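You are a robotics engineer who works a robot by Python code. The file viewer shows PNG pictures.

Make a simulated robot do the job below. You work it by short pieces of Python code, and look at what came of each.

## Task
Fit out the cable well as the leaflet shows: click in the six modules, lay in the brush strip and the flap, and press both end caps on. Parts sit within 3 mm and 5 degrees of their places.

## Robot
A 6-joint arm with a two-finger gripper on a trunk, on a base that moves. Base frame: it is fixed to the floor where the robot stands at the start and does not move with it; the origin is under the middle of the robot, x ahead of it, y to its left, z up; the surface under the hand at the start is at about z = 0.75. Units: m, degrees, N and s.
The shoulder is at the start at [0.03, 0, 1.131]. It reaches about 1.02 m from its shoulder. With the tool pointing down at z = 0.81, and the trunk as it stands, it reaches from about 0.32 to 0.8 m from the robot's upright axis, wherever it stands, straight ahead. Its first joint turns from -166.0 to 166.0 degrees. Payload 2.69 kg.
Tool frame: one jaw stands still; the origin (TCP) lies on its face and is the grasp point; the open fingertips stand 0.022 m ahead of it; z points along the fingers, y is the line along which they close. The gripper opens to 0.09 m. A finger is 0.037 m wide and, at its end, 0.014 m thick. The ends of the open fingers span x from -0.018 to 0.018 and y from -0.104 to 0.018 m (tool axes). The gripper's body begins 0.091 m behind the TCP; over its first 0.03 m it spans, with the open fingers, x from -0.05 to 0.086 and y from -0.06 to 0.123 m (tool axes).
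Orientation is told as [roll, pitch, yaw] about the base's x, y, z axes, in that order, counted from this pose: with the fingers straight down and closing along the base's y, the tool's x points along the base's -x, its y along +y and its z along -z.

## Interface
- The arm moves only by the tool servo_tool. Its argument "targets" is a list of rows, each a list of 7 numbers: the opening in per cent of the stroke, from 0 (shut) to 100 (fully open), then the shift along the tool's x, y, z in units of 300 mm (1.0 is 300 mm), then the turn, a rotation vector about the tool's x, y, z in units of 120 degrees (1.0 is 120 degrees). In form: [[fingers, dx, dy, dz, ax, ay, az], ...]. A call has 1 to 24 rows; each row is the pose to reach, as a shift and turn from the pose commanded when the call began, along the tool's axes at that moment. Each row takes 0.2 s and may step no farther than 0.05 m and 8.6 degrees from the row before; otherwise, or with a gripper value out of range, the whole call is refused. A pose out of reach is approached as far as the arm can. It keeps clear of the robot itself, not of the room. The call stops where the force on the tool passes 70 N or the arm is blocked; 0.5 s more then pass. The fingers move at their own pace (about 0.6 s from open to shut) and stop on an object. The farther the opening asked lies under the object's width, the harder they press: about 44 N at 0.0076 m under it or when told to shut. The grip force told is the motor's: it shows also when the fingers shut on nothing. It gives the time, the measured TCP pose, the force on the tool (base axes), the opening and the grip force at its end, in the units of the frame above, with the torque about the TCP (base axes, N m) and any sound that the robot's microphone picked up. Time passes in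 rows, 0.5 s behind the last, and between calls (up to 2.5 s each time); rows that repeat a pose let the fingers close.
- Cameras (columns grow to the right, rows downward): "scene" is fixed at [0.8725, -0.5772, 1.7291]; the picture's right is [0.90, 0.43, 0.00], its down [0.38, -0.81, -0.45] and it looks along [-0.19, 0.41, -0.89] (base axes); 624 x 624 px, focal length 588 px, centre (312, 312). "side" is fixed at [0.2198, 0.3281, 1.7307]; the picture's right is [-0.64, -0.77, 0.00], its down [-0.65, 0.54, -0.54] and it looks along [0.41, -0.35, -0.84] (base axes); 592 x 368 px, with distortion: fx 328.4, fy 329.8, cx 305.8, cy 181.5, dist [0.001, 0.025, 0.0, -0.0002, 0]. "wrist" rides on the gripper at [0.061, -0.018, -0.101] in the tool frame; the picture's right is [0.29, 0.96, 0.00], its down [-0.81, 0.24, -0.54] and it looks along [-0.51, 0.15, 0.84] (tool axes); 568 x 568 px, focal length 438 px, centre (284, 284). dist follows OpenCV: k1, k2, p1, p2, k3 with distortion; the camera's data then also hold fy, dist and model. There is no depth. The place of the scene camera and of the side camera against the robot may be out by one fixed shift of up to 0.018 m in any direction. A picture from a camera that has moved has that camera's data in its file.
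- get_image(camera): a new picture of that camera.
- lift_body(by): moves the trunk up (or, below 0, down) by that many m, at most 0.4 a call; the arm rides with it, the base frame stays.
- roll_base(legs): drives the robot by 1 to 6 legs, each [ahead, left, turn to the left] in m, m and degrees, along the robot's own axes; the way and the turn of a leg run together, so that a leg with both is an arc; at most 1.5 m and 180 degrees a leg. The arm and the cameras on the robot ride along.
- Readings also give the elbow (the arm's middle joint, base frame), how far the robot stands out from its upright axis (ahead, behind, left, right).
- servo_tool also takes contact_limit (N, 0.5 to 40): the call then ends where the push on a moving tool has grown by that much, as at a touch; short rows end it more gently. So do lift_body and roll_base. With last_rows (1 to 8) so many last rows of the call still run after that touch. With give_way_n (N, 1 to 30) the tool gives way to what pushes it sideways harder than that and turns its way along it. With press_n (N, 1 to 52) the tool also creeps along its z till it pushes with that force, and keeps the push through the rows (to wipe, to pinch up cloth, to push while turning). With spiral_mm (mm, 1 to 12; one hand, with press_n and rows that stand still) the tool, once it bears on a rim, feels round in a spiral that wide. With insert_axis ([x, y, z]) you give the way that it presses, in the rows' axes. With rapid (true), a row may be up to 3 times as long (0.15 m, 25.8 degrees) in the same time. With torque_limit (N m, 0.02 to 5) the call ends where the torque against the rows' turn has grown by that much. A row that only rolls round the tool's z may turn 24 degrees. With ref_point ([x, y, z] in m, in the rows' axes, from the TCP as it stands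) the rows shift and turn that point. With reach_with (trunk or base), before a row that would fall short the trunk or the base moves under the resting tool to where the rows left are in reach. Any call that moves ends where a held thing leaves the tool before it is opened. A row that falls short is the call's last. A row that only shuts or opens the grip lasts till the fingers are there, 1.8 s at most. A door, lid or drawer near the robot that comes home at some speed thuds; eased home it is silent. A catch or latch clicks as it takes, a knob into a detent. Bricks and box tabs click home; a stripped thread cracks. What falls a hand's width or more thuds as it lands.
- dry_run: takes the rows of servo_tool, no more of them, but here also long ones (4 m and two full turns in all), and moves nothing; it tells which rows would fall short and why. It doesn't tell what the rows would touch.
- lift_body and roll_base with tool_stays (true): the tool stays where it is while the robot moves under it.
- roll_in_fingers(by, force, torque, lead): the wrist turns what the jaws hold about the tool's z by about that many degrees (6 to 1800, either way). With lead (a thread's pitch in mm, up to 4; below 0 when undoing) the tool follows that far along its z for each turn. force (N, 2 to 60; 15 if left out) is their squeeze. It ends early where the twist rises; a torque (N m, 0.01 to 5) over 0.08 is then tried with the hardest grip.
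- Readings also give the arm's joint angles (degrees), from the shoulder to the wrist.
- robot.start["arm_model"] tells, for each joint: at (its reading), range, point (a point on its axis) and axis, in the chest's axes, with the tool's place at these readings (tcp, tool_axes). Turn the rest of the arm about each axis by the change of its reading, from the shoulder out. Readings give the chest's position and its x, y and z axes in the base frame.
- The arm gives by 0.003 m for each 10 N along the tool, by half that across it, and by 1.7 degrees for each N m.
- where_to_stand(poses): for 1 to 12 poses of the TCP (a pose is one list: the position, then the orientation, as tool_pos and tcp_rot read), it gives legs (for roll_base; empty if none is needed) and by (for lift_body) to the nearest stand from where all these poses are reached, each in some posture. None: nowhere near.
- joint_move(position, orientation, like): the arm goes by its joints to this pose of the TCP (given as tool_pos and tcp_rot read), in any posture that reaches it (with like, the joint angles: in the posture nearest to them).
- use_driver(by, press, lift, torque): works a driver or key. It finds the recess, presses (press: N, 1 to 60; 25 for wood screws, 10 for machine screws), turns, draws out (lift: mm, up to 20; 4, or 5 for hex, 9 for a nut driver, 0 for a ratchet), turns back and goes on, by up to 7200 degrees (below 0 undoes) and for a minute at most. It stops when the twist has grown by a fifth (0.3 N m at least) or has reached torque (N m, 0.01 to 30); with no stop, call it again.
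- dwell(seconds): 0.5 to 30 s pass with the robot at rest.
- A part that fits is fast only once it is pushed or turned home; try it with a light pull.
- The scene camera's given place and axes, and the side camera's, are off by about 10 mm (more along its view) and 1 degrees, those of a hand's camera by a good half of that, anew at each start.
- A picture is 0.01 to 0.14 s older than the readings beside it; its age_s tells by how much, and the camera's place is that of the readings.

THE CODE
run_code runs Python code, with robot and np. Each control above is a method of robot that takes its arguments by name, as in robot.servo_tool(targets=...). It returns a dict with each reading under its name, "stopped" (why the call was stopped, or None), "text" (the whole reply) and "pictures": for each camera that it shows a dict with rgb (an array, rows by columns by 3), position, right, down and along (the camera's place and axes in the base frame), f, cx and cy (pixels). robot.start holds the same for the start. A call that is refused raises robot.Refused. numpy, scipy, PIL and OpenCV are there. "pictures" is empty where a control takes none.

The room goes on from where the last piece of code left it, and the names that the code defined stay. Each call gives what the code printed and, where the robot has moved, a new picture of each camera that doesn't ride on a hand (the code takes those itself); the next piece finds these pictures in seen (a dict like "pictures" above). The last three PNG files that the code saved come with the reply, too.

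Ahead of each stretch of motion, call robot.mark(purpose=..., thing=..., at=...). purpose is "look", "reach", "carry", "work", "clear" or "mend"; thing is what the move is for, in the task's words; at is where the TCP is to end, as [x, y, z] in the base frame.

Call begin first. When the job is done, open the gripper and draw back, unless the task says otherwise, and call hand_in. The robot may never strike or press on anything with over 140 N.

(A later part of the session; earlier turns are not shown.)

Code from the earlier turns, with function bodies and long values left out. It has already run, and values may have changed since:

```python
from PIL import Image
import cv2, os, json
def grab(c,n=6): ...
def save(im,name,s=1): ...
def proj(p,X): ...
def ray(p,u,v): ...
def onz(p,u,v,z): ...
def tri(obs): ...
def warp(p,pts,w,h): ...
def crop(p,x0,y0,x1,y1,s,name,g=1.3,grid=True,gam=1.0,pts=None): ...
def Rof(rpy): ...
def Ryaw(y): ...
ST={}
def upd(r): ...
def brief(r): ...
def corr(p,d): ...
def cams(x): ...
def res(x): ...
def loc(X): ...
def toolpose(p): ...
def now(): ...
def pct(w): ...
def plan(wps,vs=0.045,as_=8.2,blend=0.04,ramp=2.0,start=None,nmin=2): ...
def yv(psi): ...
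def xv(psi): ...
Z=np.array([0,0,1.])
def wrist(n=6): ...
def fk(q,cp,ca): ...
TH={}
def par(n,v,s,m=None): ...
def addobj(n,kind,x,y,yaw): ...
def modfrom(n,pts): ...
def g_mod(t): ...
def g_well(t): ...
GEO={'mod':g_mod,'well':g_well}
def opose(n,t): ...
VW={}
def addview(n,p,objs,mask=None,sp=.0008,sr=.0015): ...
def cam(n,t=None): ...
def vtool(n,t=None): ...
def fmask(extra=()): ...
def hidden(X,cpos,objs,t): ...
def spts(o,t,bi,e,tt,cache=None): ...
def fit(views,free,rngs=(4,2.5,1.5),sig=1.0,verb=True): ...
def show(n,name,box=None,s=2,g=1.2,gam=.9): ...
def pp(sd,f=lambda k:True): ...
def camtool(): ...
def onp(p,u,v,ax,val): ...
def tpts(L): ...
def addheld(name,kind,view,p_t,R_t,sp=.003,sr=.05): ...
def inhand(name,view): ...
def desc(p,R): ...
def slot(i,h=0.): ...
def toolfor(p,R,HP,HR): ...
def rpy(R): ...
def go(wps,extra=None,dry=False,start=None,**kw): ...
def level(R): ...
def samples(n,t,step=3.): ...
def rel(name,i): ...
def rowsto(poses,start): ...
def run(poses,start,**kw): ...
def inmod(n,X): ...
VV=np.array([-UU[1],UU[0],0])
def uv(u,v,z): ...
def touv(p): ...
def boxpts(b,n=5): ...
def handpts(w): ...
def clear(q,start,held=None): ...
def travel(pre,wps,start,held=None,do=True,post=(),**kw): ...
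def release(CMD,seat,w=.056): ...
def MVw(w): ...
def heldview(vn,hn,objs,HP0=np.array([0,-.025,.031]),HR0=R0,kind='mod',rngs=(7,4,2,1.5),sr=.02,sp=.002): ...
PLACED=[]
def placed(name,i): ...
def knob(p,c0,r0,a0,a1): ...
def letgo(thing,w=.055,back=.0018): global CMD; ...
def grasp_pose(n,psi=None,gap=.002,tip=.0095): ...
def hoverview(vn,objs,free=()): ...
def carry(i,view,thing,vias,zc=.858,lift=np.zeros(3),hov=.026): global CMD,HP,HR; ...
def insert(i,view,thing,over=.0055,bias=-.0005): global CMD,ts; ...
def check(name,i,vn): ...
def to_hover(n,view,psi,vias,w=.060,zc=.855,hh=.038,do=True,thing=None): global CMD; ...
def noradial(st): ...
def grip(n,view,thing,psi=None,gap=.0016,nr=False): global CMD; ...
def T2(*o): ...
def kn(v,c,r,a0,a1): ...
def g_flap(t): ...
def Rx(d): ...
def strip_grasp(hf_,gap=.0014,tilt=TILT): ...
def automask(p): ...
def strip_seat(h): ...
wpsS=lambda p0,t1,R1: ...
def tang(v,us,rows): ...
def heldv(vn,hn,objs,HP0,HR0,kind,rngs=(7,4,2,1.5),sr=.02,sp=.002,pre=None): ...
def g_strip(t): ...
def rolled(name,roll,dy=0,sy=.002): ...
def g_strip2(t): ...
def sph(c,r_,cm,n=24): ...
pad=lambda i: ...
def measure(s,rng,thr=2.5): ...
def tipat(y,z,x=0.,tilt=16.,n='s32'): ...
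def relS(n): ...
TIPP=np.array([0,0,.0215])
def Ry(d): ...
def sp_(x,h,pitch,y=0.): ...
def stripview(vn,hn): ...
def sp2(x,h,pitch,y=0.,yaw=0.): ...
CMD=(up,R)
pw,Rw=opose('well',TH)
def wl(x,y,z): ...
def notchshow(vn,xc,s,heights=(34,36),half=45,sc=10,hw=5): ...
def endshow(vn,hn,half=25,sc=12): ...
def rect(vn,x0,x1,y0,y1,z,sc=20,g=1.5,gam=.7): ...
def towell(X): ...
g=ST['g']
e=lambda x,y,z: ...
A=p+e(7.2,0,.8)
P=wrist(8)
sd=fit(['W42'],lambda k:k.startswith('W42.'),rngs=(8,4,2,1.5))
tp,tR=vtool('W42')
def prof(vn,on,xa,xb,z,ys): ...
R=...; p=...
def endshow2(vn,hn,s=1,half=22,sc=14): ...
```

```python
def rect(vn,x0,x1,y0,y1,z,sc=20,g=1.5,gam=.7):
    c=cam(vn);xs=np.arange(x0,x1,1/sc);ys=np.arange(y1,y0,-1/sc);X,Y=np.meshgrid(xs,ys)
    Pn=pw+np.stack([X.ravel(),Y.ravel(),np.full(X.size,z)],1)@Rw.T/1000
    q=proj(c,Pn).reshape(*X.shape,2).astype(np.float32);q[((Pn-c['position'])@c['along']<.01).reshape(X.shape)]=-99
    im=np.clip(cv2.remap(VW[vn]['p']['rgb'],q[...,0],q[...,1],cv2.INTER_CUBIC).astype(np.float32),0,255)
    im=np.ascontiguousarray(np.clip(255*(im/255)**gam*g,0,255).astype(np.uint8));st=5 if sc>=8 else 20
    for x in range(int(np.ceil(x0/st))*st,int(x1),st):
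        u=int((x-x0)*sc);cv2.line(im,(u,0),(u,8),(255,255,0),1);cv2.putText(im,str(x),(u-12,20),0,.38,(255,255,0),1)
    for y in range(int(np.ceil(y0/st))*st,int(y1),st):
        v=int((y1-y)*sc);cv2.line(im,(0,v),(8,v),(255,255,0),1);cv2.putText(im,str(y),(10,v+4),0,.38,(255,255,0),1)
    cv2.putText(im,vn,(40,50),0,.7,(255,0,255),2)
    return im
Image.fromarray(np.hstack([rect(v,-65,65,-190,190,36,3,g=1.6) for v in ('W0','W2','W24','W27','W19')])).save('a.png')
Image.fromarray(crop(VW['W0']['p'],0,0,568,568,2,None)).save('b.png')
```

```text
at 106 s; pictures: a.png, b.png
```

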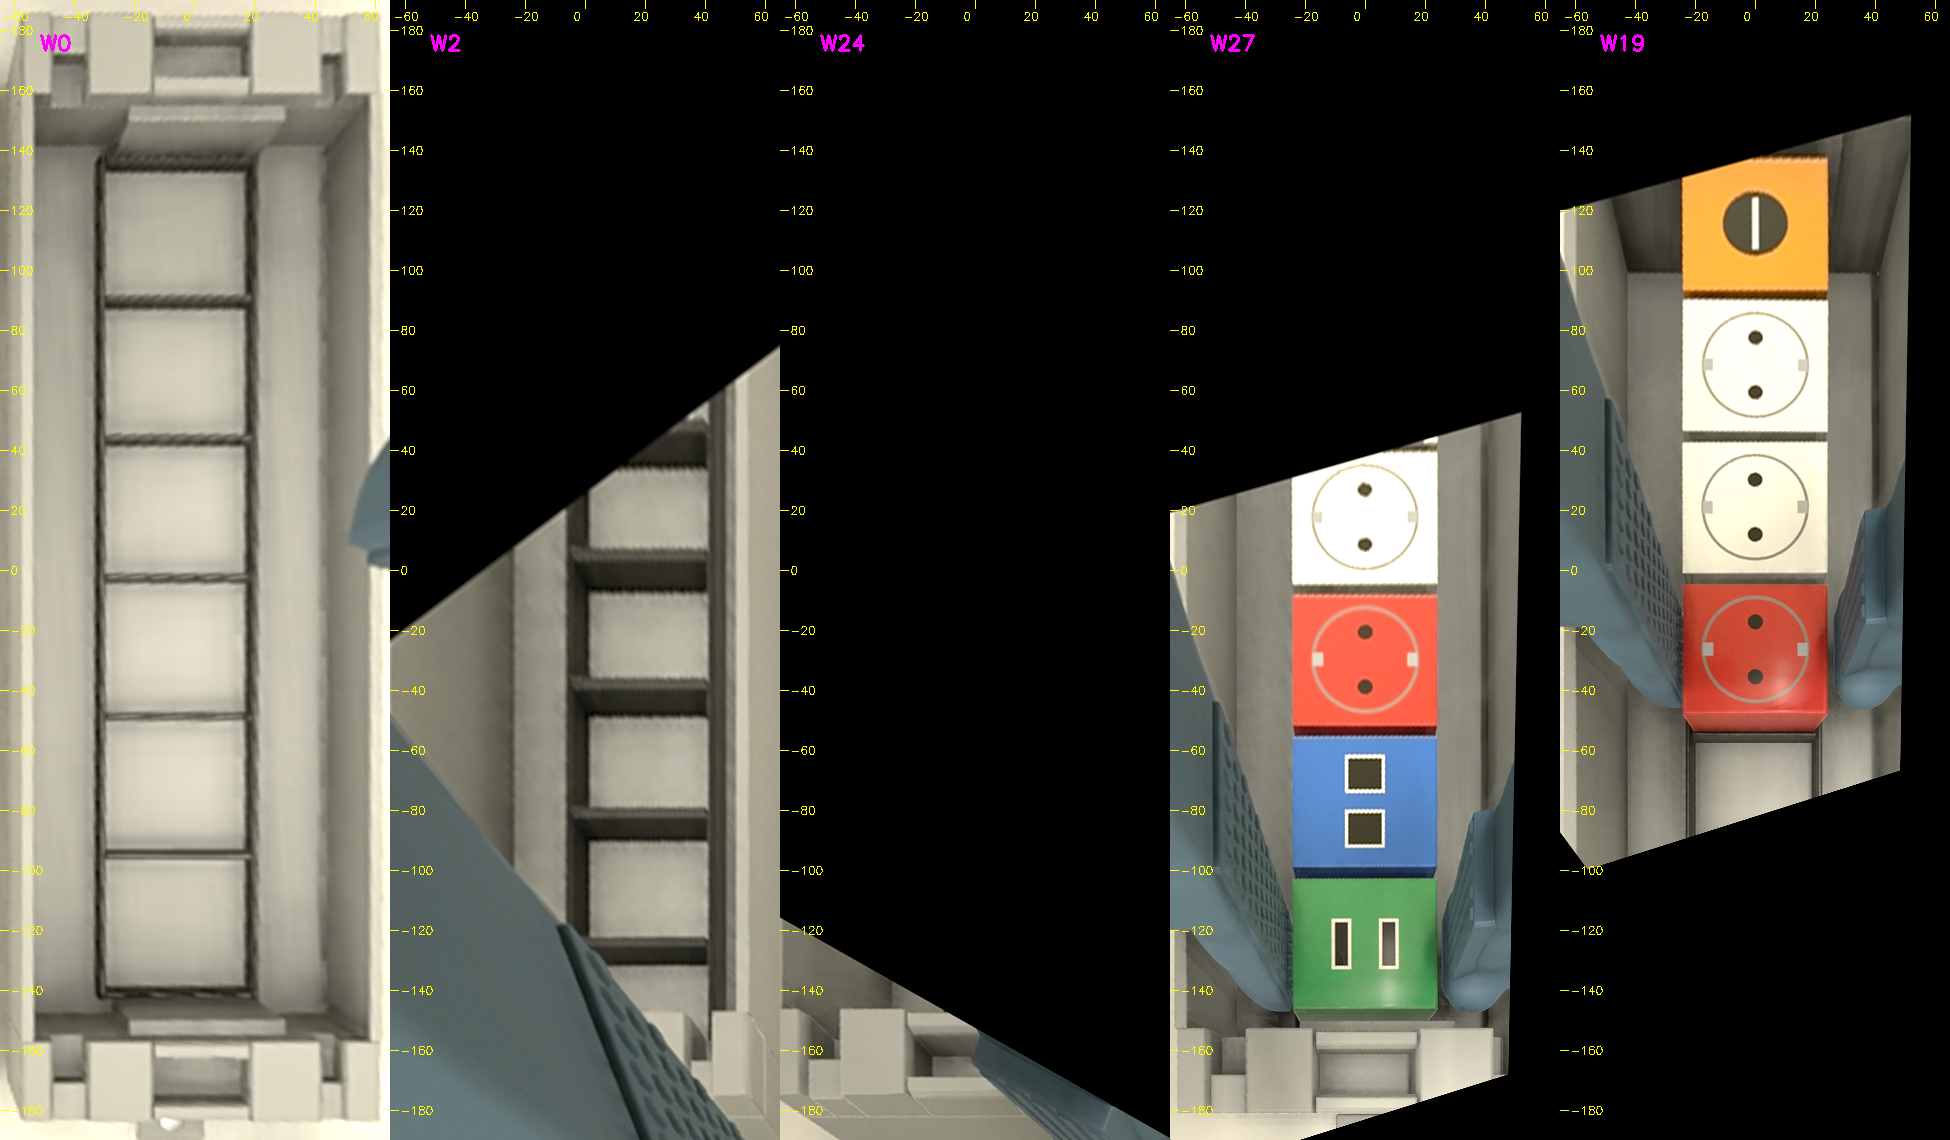

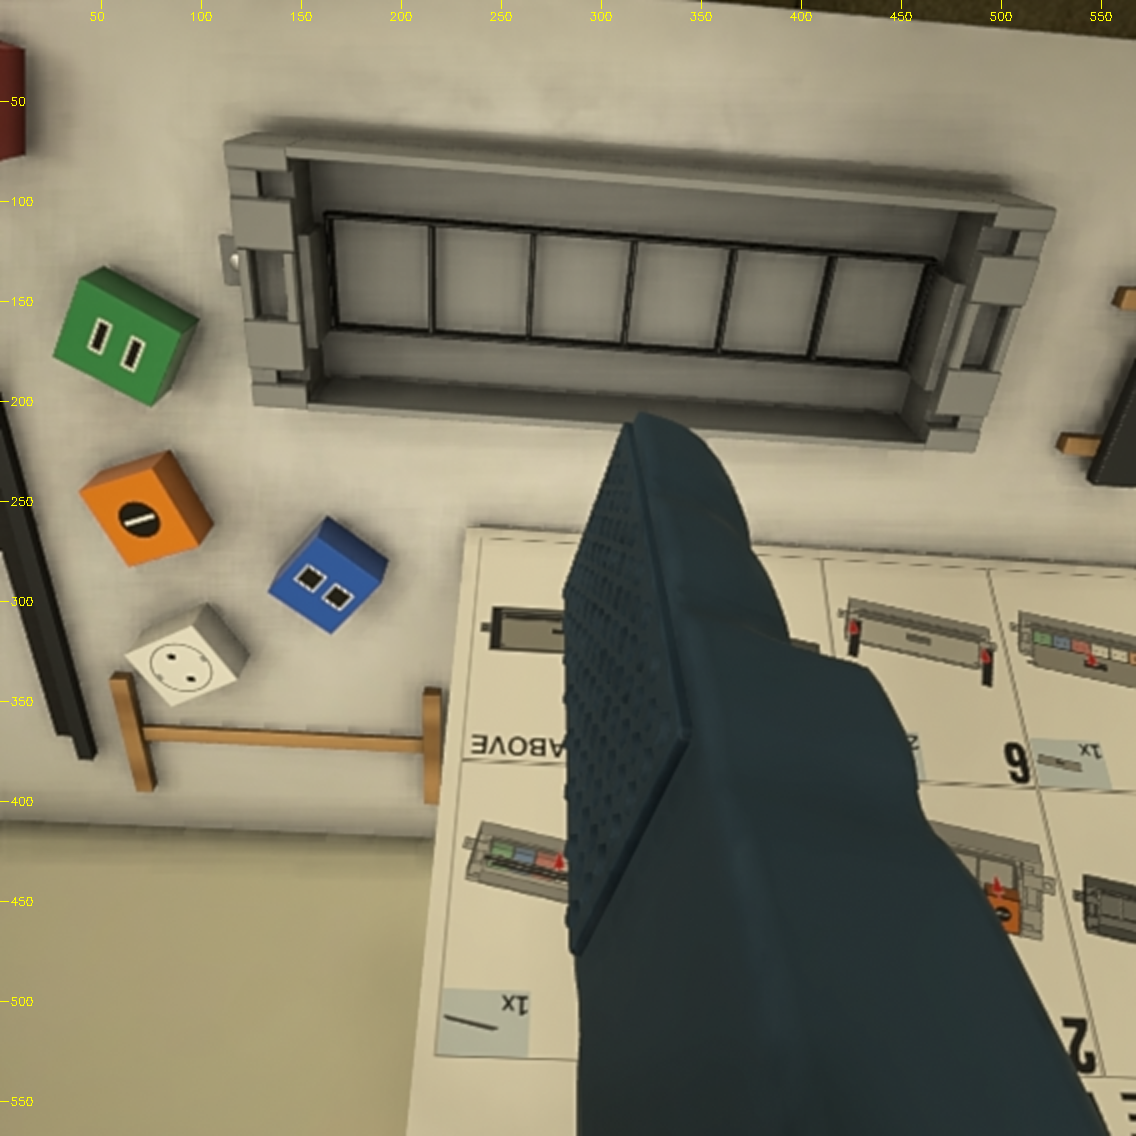

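```python
p,R=CMD
B=A+e(0,0,-2.6)   # about where the commanded pose came to rest
r=run([(B+e(0,0,-d),R,g) for d in (2.5,5,7.2)],(B,R));CMD=(B+e(0,0,-7.2),R)
print(r['text'][-300:])
P=wrist(8);addview('W43',P,['well']+PLACED,automask(P),sp=.001);VW['W43']['occ']=['sS']
sd=fit(['W43'],lambda k:k.startswith('W43.'),rngs=(8,4,2,1.5));pp(sd)
tp,tR=vtool('W43');print('tip in well frame',towell(tp+tR@TIPP))
Image.fromarray(np.hstack([rect(v,-57,-20,130,186,44.25,14,g=1.3) for v in ('W42','W43')])).save('a.png')
Image.fromarray(np.hstack([rect(v,-62,-20,-60,60,44.25,10,g=1.5) for v in ('W42','W43')])).save('b.png')
```

```text
t 107.0 p [0.5171, 0.0062, 0.8152] rot [18.6, -0.1, 102.8] F [-1.8, 0.3, 19.9] T [-0.12, 0.14, -0.02] w 0.0268 0.1 | stop: None ["joints allow a turn about the tool's z of: [240.0, -100.0]"]
n about the tool's z of: [240.0, -100.0]
trunk travel left (down, up): [-0.2, 0.34]
robot x, y, heading: [0.2298, -0.3407, 14.9]
stands out: [0.499, 0.27, 0.328, 0.27]
chest position: [0.2339, -0.3404, 1.1309]
chest axes: [[0.9663, 0.2572, -0.0018], [-0.2572, 0.9663, -0.0011], [0.0015, 0.0015, 1.0]]
{'W43': (918, 0.2)}
W43.d0=-0.1(0.0), W43.d1=0.3(0.0), W43.d2=0.4(0.1), W43.d3=1.0(0.4), W43.d4=-0.0(1.0), W43.d5=-1.9(0.3)
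tip in well frame [-44.0696   0.2375  43.8091]
at 107 s; pictures: scene, side, a.png, b.png
```

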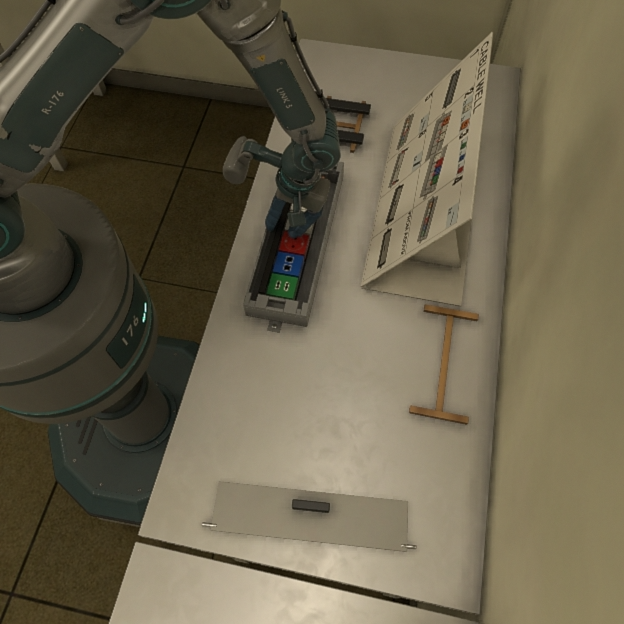

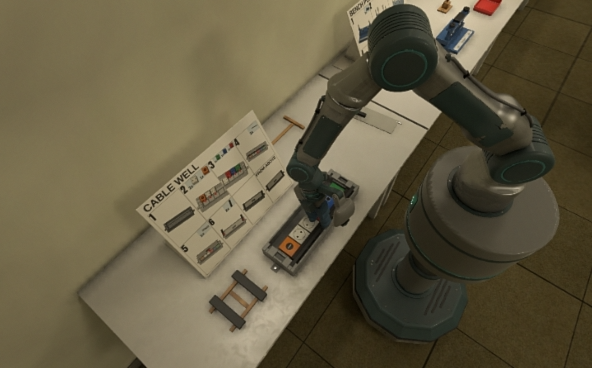

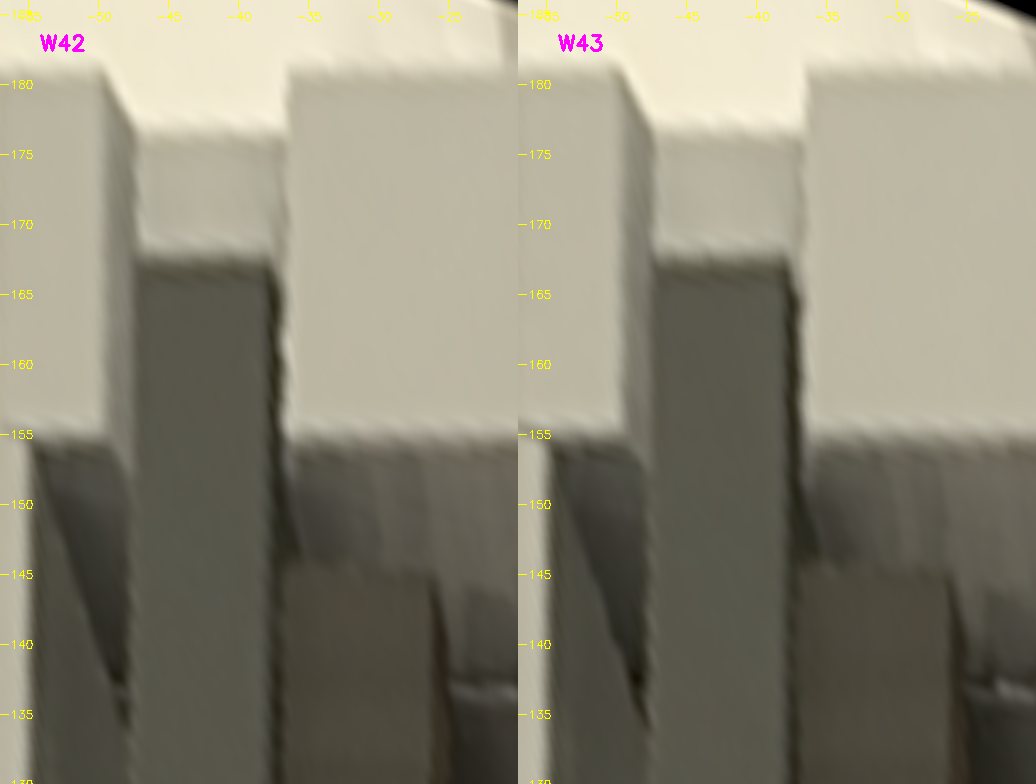

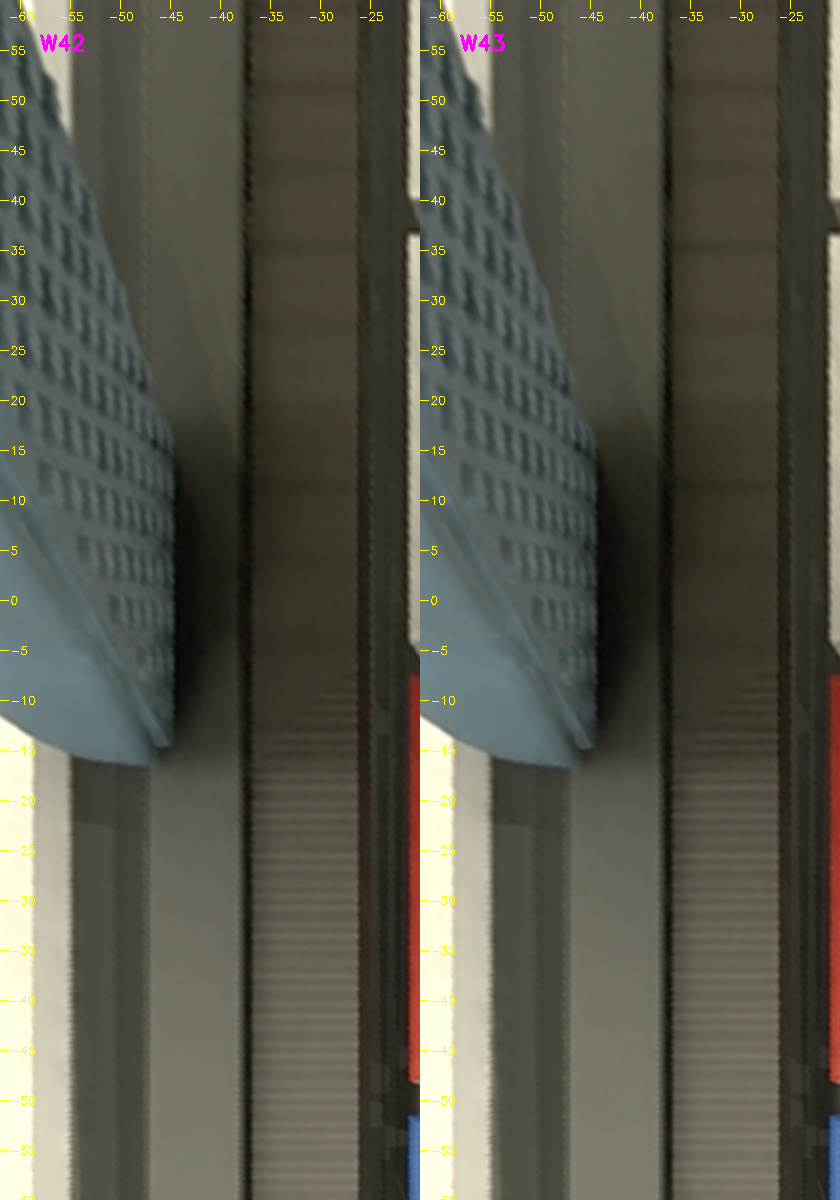

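```python
pf,Rf=opose('flap',TH);print(pf,touv(pf))
def rectO(vn,on,x0,x1,y0,y1,z,sc=20,g=1.2,gam=.9):
    global pw,Rw
    k=(pw,Rw);pw,Rw=opose(on,TH)
    try: return rect(vn,x0,x1,y0,y1,z,sc,g,gam)
    finally: pw,Rw=k
vs=[v for v in VW if 'flap' in VW[v]['objs']]
for v in vs: print(v,np.round(Rf.T@(cam(v)['position']-pf)*1000))
ims=[rectO(v,'flap',-180,180,-50,50,2,2.6) for v in vs]
while len(ims)%2: ims.append(ims[0]*0)
Image.fromarray(np.vstack([np.hstack(ims[i:i+2]) for i in range(0,len(ims),2)])).save('a.png')
```

```text
[ 0.7983 -0.4488  0.7517] [ 0.6737 -0.6204  0.7517]
W0 [-190.  474.  464.]
W1 [-46. 190. 458.]
W2 [ 37. 190. 211.]
S0 [  31. -160.  974.]
D1 [-292.  913.  997.]
W3 [ 41. 187. 134.]
W12 [200. -67. 163.]
W13 [209. -66. 130.]
W16 [-231.  237.  175.]
W17 [-233.  239.  135.]
W24 [-21. 225. 174.]
W25 [-21. 226. 136.]
at 107 s; pictures: a.png
```

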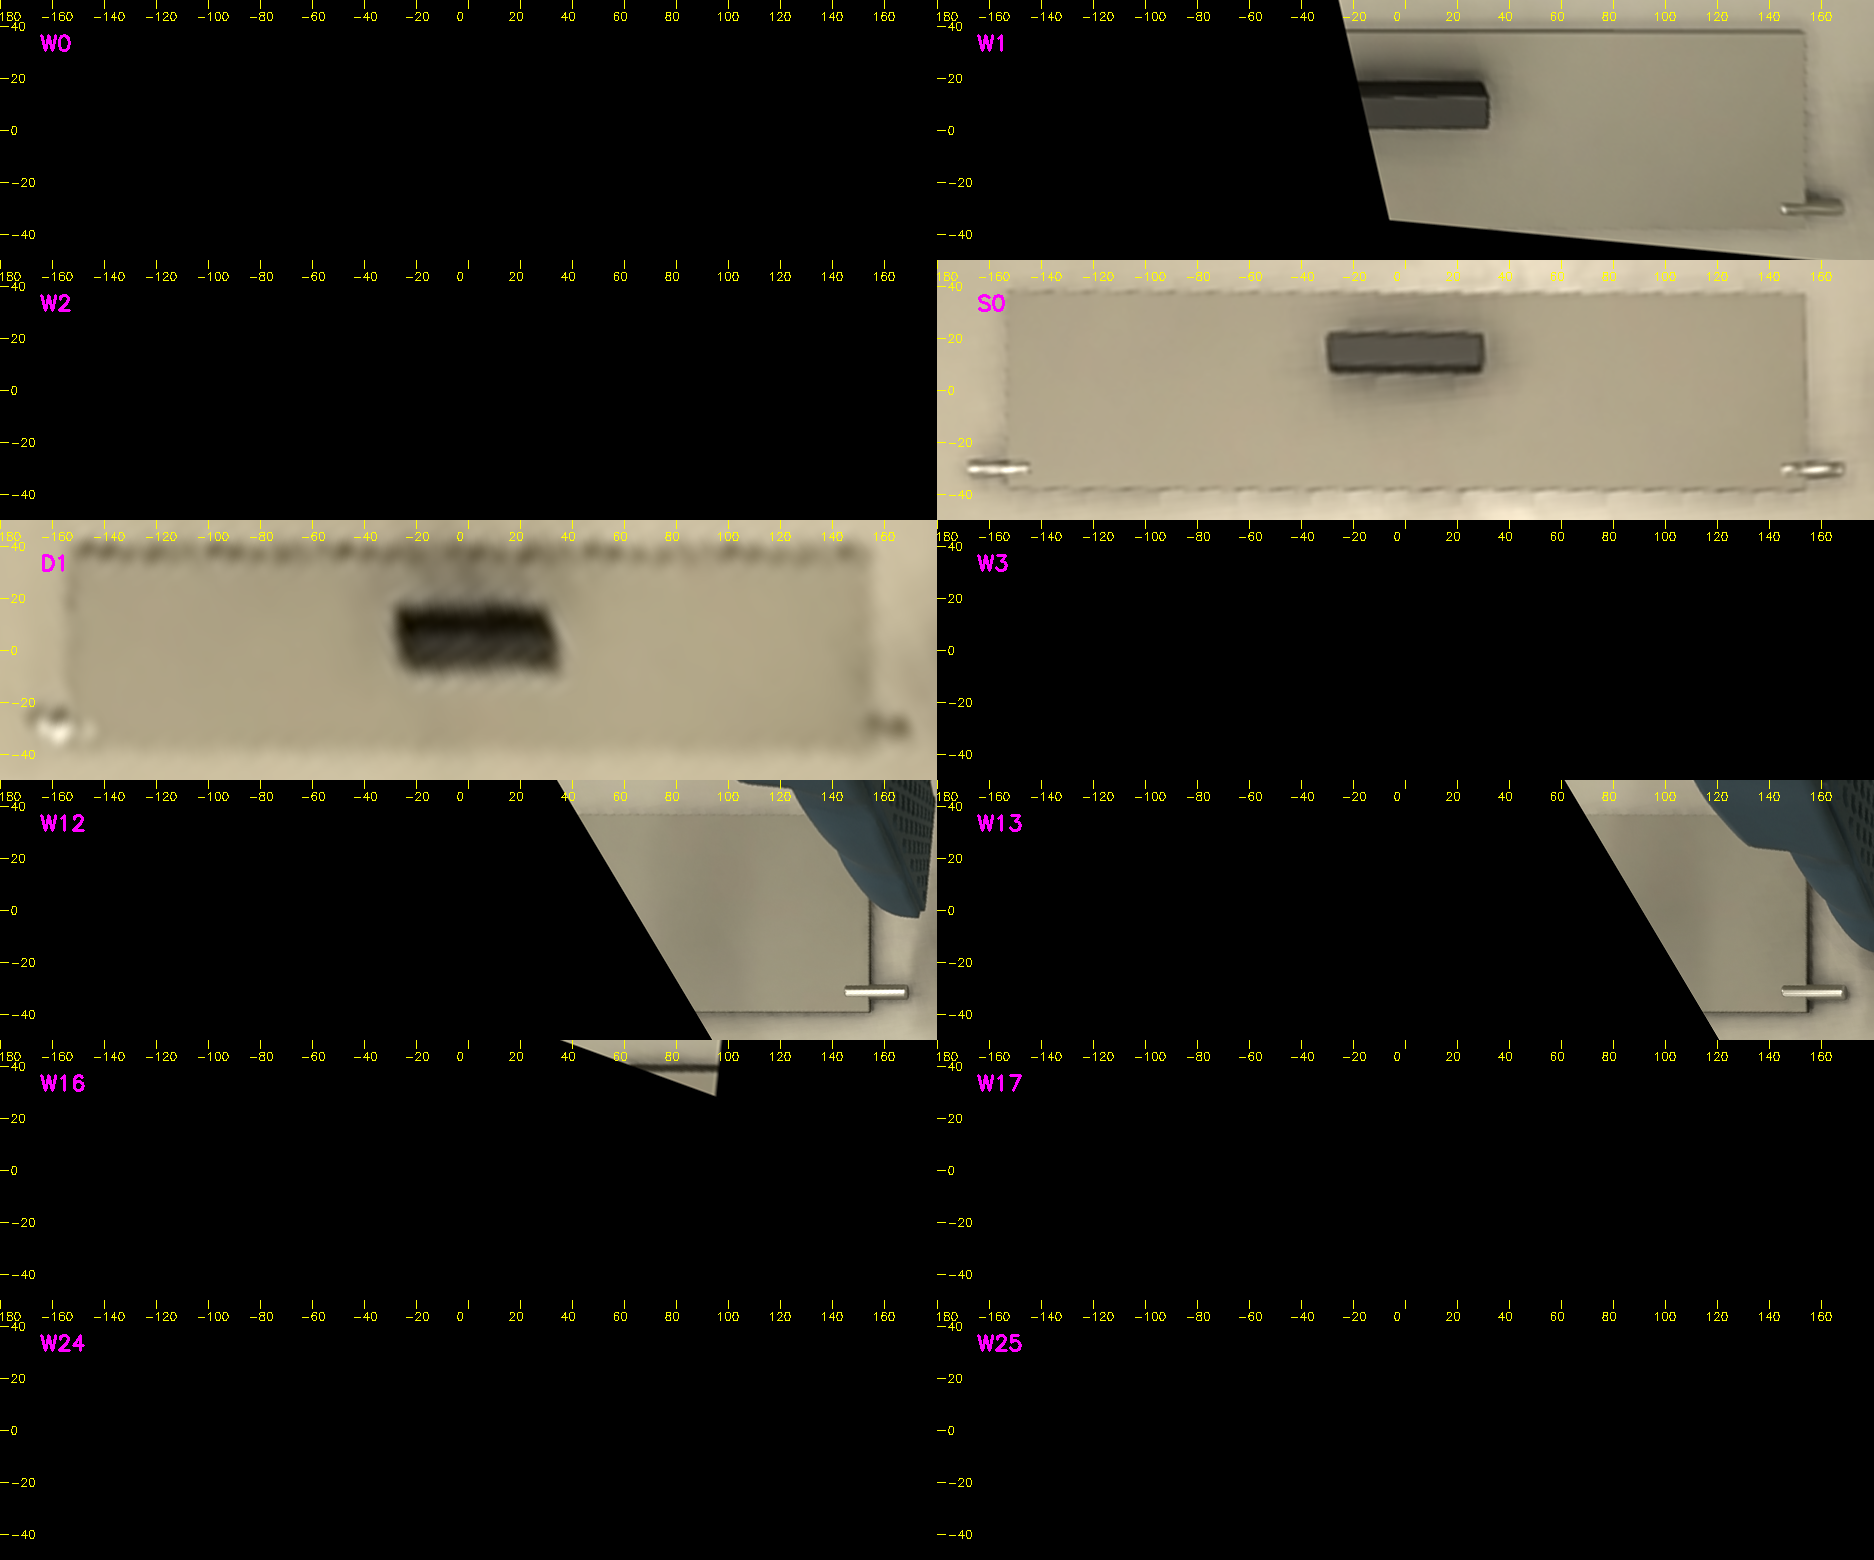

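```python
a=[rectO(v,'flap',135,175,-45,-20,2,22,g=1.3) for v in ('W12','W13')]
b=[rectO(v,'flap',135,175,-45,-20,2,22,g=1.3) for v in ('W1','S0')]
Image.fromarray(np.vstack([np.hstack(a),np.hstack(b)])).save('a.png')
print({k:round(TH[k]*1000,1) for k in TH if k.startswith('flap.')})
```

```text
{'flap.x': 798.3, 'flap.y': -448.8, 'flap.a': 334.3, 'flap.z': 1.1, 'flap.rx': -23.0, 'flap.ry': -0.1}
at 107 s; pictures: a.png
```

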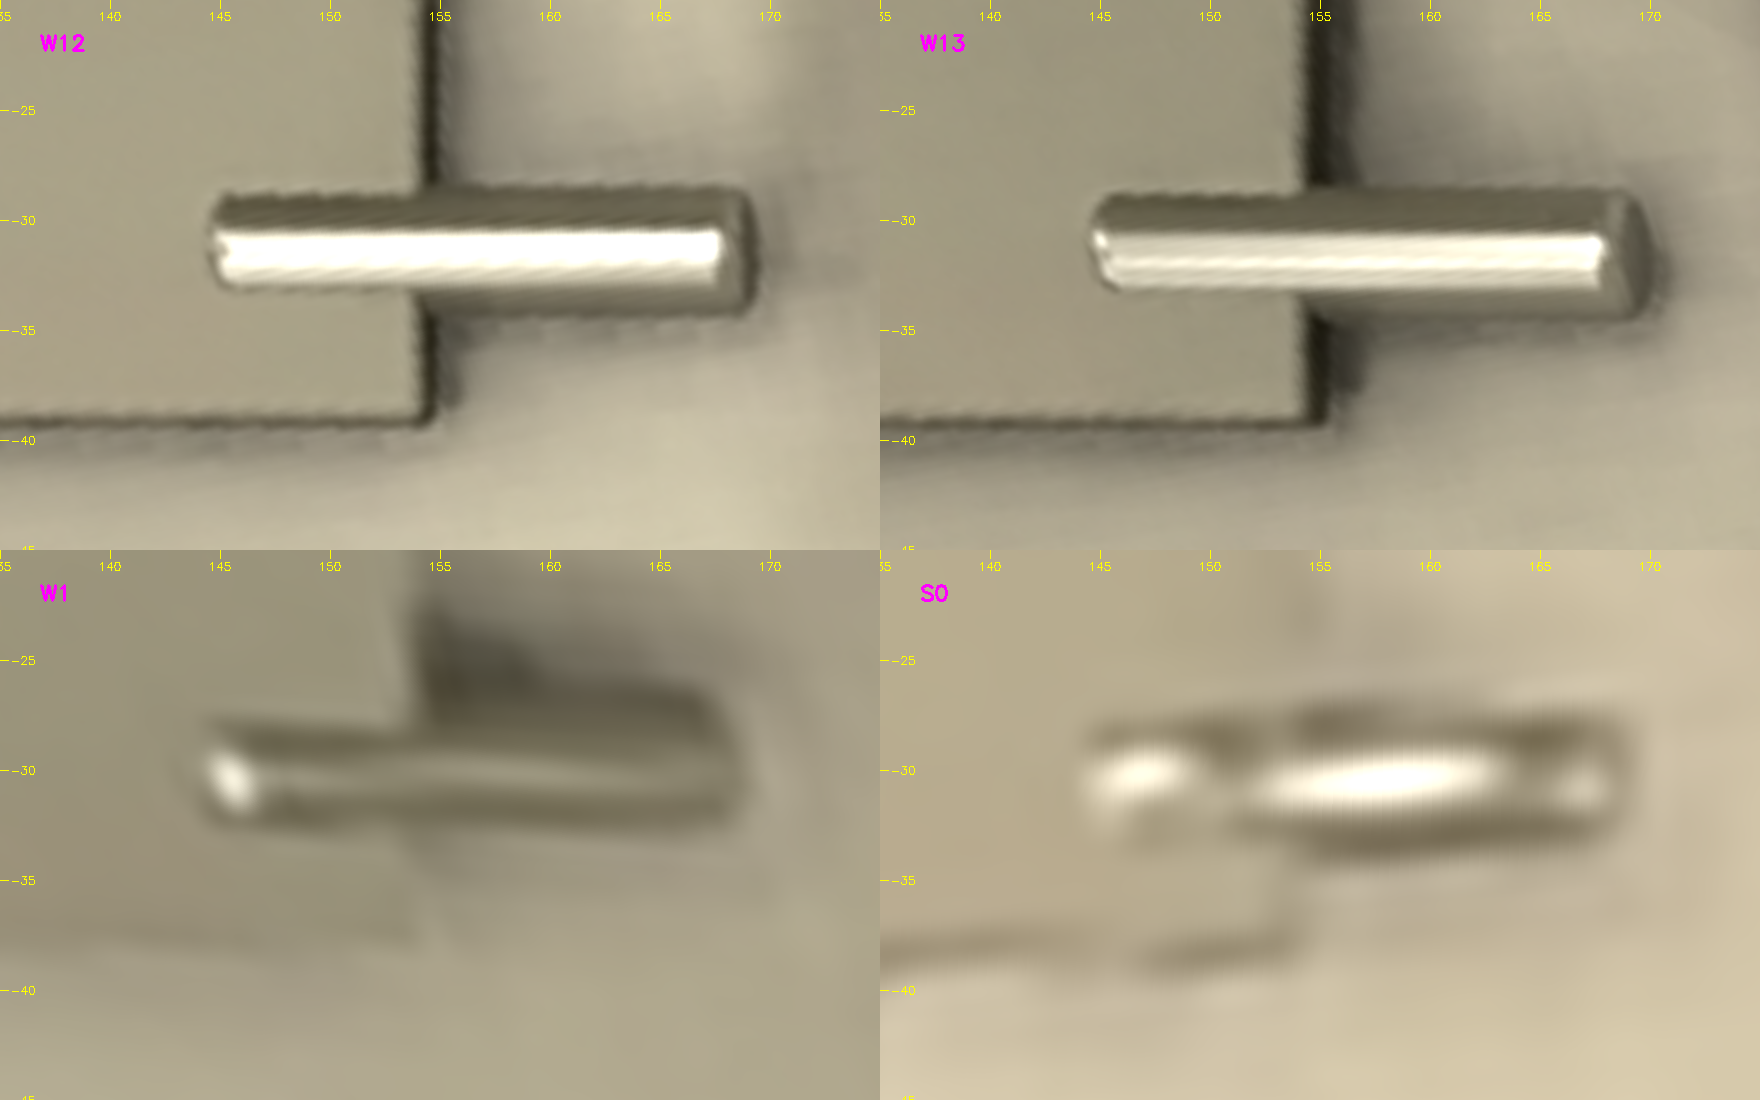

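```python
for k,v,s in (('ft',.0032,.0003),('fL',.1539,.0005),('fW',.0385,.001),('py',-.0307,.001),('pr',.0029,.0002),('pL',.1684,.0005),('pz',.0016,.0002),('hh',.0182,.002)): par(k,v,s)
def g_flap(t):
    o=[([-t['fL'],t['fL'],-t['fW'],t['fW'],0,t['ft']],'all'),([-t['hL'],t['hL'],t['hy0'],t['hy1'],t['ft'],t['hh']],'all')]
    for s in (1,-1): o.append((sorted([s*(t['fL']+.001),s*(t['pL']-.001)])+[t['py']-t['pr'],t['py']+t['pr'],t['pz']-1e-5,t['pz']],'topy'))
    return o
GEO['flap']=g_flap
par('flap.z',.0007,.0003);par('flap.rx',-.019,.003);par('flap.ry',0,.001)
FK=('ft','fL','fW','py','pr','hh','hL','hy0','hy1')
sd=fit(['S0','D1','W1','W12','W13'],lambda k:k.startswith('flap.') or k in FK,rngs=(2.5,2,1.5));pp(sd)
def flapgrip(on,th=16,gap=.002,tipup=.002,back=0.):
    p,R=opose(on,TH);psi=np.degrees(np.arctan2(R[1,0],R[0,0]));Rt=Ryaw(psi)@Rx(-th)
    edge=p+R@np.array([0,TH['hy1'],TH['hh']]);zt_=(p+R@np.array([0,TH['hy1'],TH['ft']]))[2]+tipup
    d=(edge[2]-zt_+gap*Rt[2,1])/-Rt[2,2];tip=edge+Rt[:,2]*d+Rt[:,1]*gap
    return tip-Rt@TIPP-back*Rt[:,2],Rt
Hf=flapgrip('flap',back=.034,gap=.004);print(Hf[0],rpy(Hf[1]))
p,R=CMD
wps=[(p+Z*.06,R,None),(Hf[0]+Z*.07-VV*0+(p-Hf[0])*.12,Hf[1],None),(Hf[0]-Hf[1][:,2]*.025,Hf[1],None),(Hf[0],Hf[1],None)]
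travel([],wps,CMD,do=False,blend=.04)
```

```text
{'S0': (1102, 0.17), 'D1': (510, 0.26), 'W1': (981, 0.18), 'W12': (500, 0.23), 'W13': (513, 0.23)}
fL=153.8(0.4), fW=38.4(0.1), ft=1.0(0.1), hL=30.1(0.5), hy0=6.9(0.3), hy1=18.6(0.2), hh=17.9(0.6), py=-31.2(0.1), pr=3.0(0.1), flap.x=797.9(0.4), flap.y=-449.0(0.2), flap.a=19.15, flap.z=0.5(0.2), flap.rx=-21.4(2.6), flap.ry=0.1(0.9)
[ 0.794  -0.4375  0.8071] [16.    0.   19.15]
rows 16 clear leaflet/wall [0.125 0.214]
every row is in reach
at 107 s; pictures: scene, side
```

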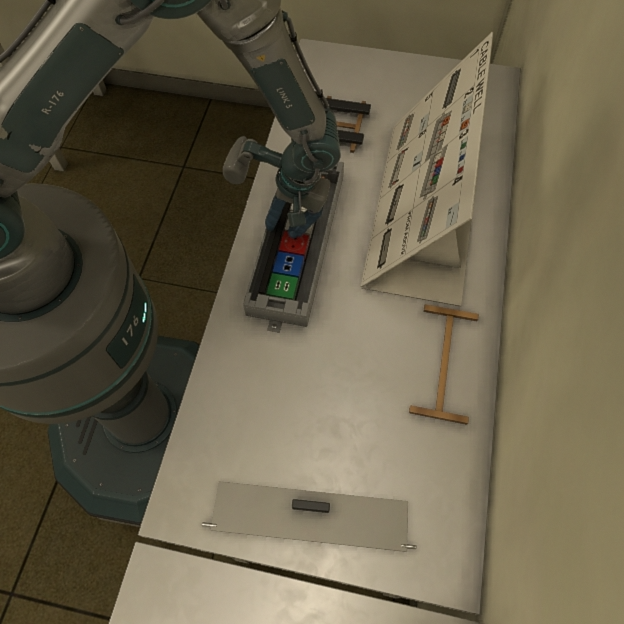

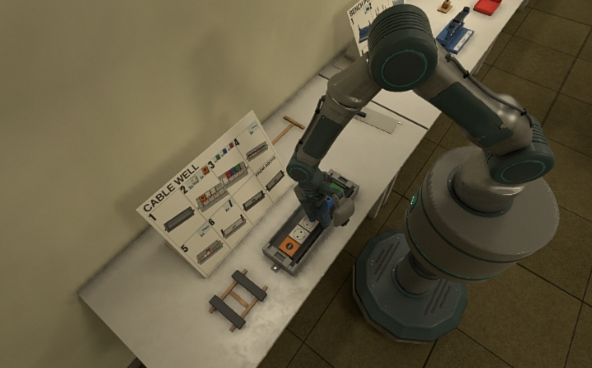

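```python
par('ft',.0032,.0002)
def g_flap(t):
    o=[([-t['fL'],t['fL'],-t['fW'],t['fW'],0,t['ft']],'top'),([-t['hL'],t['hL'],t['hy0'],t['hy1'],t['ft'],t['hh']],'all')]
    for s in (1,-1): o.append((sorted([s*(t['fL']+.001),s*(t['pL']-.001)])+[t['py']-t['pr'],t['py']+t['pr'],t['pz']-1e-5,t['pz']],'topy'))
    return o
GEO['flap']=g_flap
Hf=flapgrip('flap',back=.033,gap=.004)
wps=[(p+Z*.06,R,None),(Hf[0]+Z*.07+(p-Hf[0])*.12,Hf[1],None),(Hf[0]-Hf[1][:,2]*.025,Hf[1],None),(Hf[0],Hf[1],None)]
robot.mark(purpose='reach',thing='flap',at=flapgrip('flap')[0].tolist())
r=travel([],wps,CMD,blend=.04);CMD=Hf
P=wrist(8);addview('W44',P,['flap'],automask(P),sp=.001)
show('W44','a.png')
S=grab('scene',10);Image.fromarray(crop(S,235,150,355,340,7,None,g=1.5,gam=.7)).save('b.png')
```

```text
rows 16 clear leaflet/wall [0.125 0.214]
t 111.4 p [0.7911, -0.439, 0.8095] rot [16.2, -0.2, 19.0] F [0.3, 0.6, -1.0] T [-0.01, -0.02, -0.01] w 0.0268 0.0 | stop: None ["joints allow a turn about the tool's z of: [220.0, -120.0]"]
at 111 s; pictures: scene, side, a.png, b.png
```

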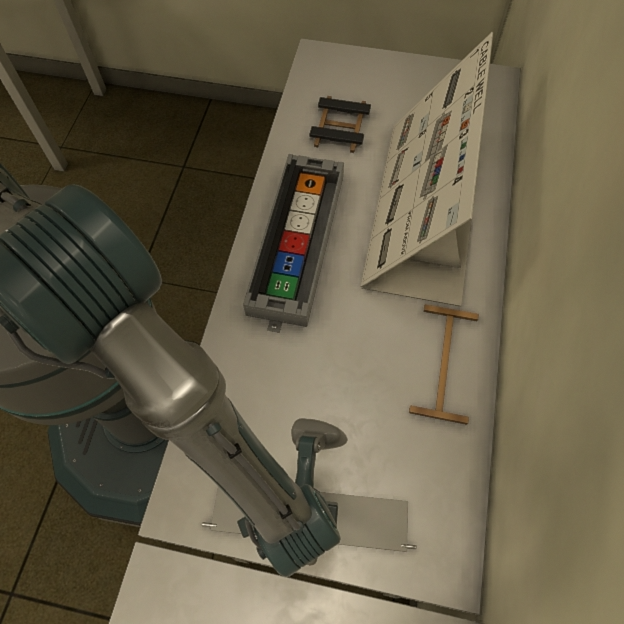

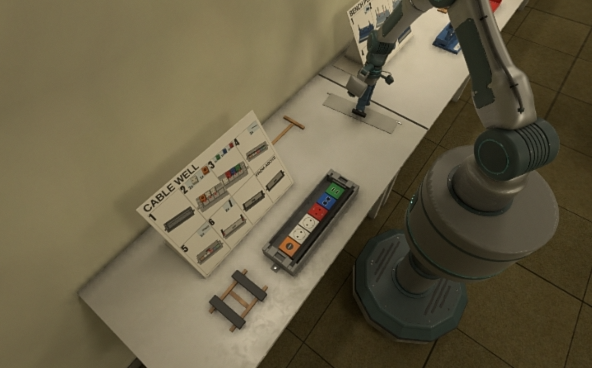

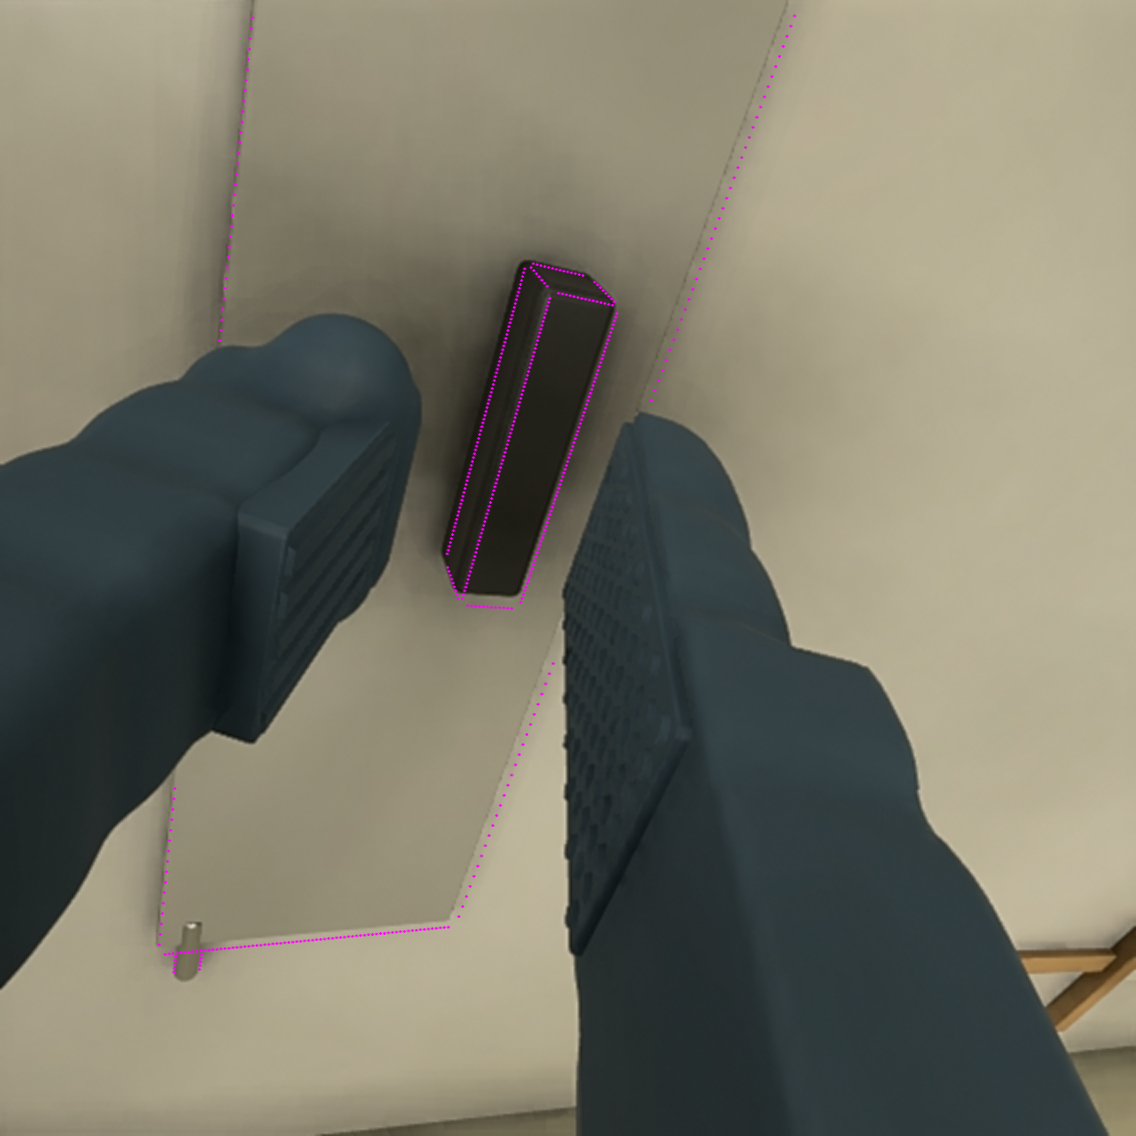

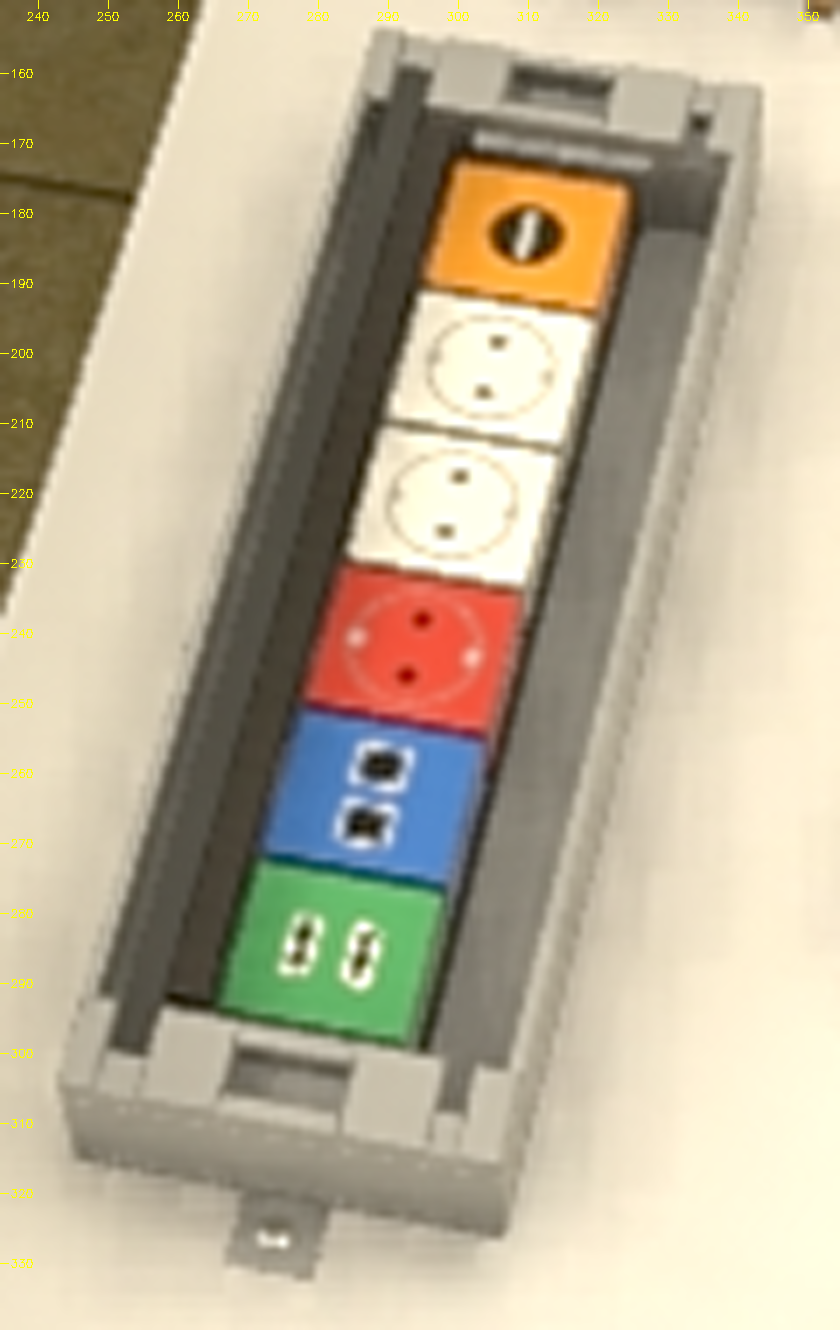

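```python
sd=fit(['W44'],lambda k:k.startswith('W44.'),rngs=(7,4,2.5));pp(sd)
FK=('fL','fW','py','pr','hh','hL','hy0','hy1')
sd=fit(['S0','D1','W1','W12','W13','W44'],lambda k:k.startswith(('flap.','W44.','W12.','W13.')) or k in FK,rngs=(4,2.5,2,1.5));pp(sd)
print('cmd',CMD[0],'tool',vtool('W44')[0],rpy(vtool('W44')[1]))
show('W44','a.png',(205,115,325,315),6,g=2.0,gam=.7)
show('W44','b.png',(70,440,240,500),10,g=1.3)
```

```text
{'W44': (310, 0.36)}
W44.d0=0.0(0.1), W44.d1=0.1(0.1), W44.d2=1.7(0.2), W44.d3=0.7(1.4), W44.d4=-1.2(1.1), W44.d5=1.2(0.8)
{'S0': (1042, 0.18), 'D1': (484, 0.24), 'W1': (924, 0.17), 'W12': (362, 0.12), 'W13': (402, 0.2), 'W44': (263, 0.12)}
W12.d0=-0.3(0.1), W12.d1=0.9(0.1), W12.d2=1.0(0.2), W12.d3=1.7(1.1), W12.d4=0.4(1.0), W12.d5=-0.2(0.8), W13.d0=0.4(0.0), W13.d1=-0.2(0.1), W13.d2=-0.5(0.1), W13.d3=-0.6(0.9), W13.d4=0.5(1.3), W13.d5=0.1(0.9), fL=154.2(0.3), fW=38.9(0.1), hL=29.6(0.1), hy0=5.9(0.1), hy1=18.7(0.1), hh=17.4(0.3), py=-31.1(0.1), pr=3.1(0.1), flap.x=798.3(0.3), flap.y=-448.4(0.2), flap.a=19.04, flap.z=0.1(0.2), flap.rx=-20.0(2.6), flap.ry=0.4(0.9), W44.d0=0.9(0.3), W44.d1=0.4(0.2), W44.d2=1.5(0.5), W44.d3=0.1(1.5), W44.d4=0.0(1.3), W44.d5=0.4(1.1)
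cmd [ 0.7941 -0.4379  0.8084] tool [ 0.7915 -0.4409  0.8107] [16.22 -0.08 19.  ]
at 111 s; pictures: a.png, b.png
```

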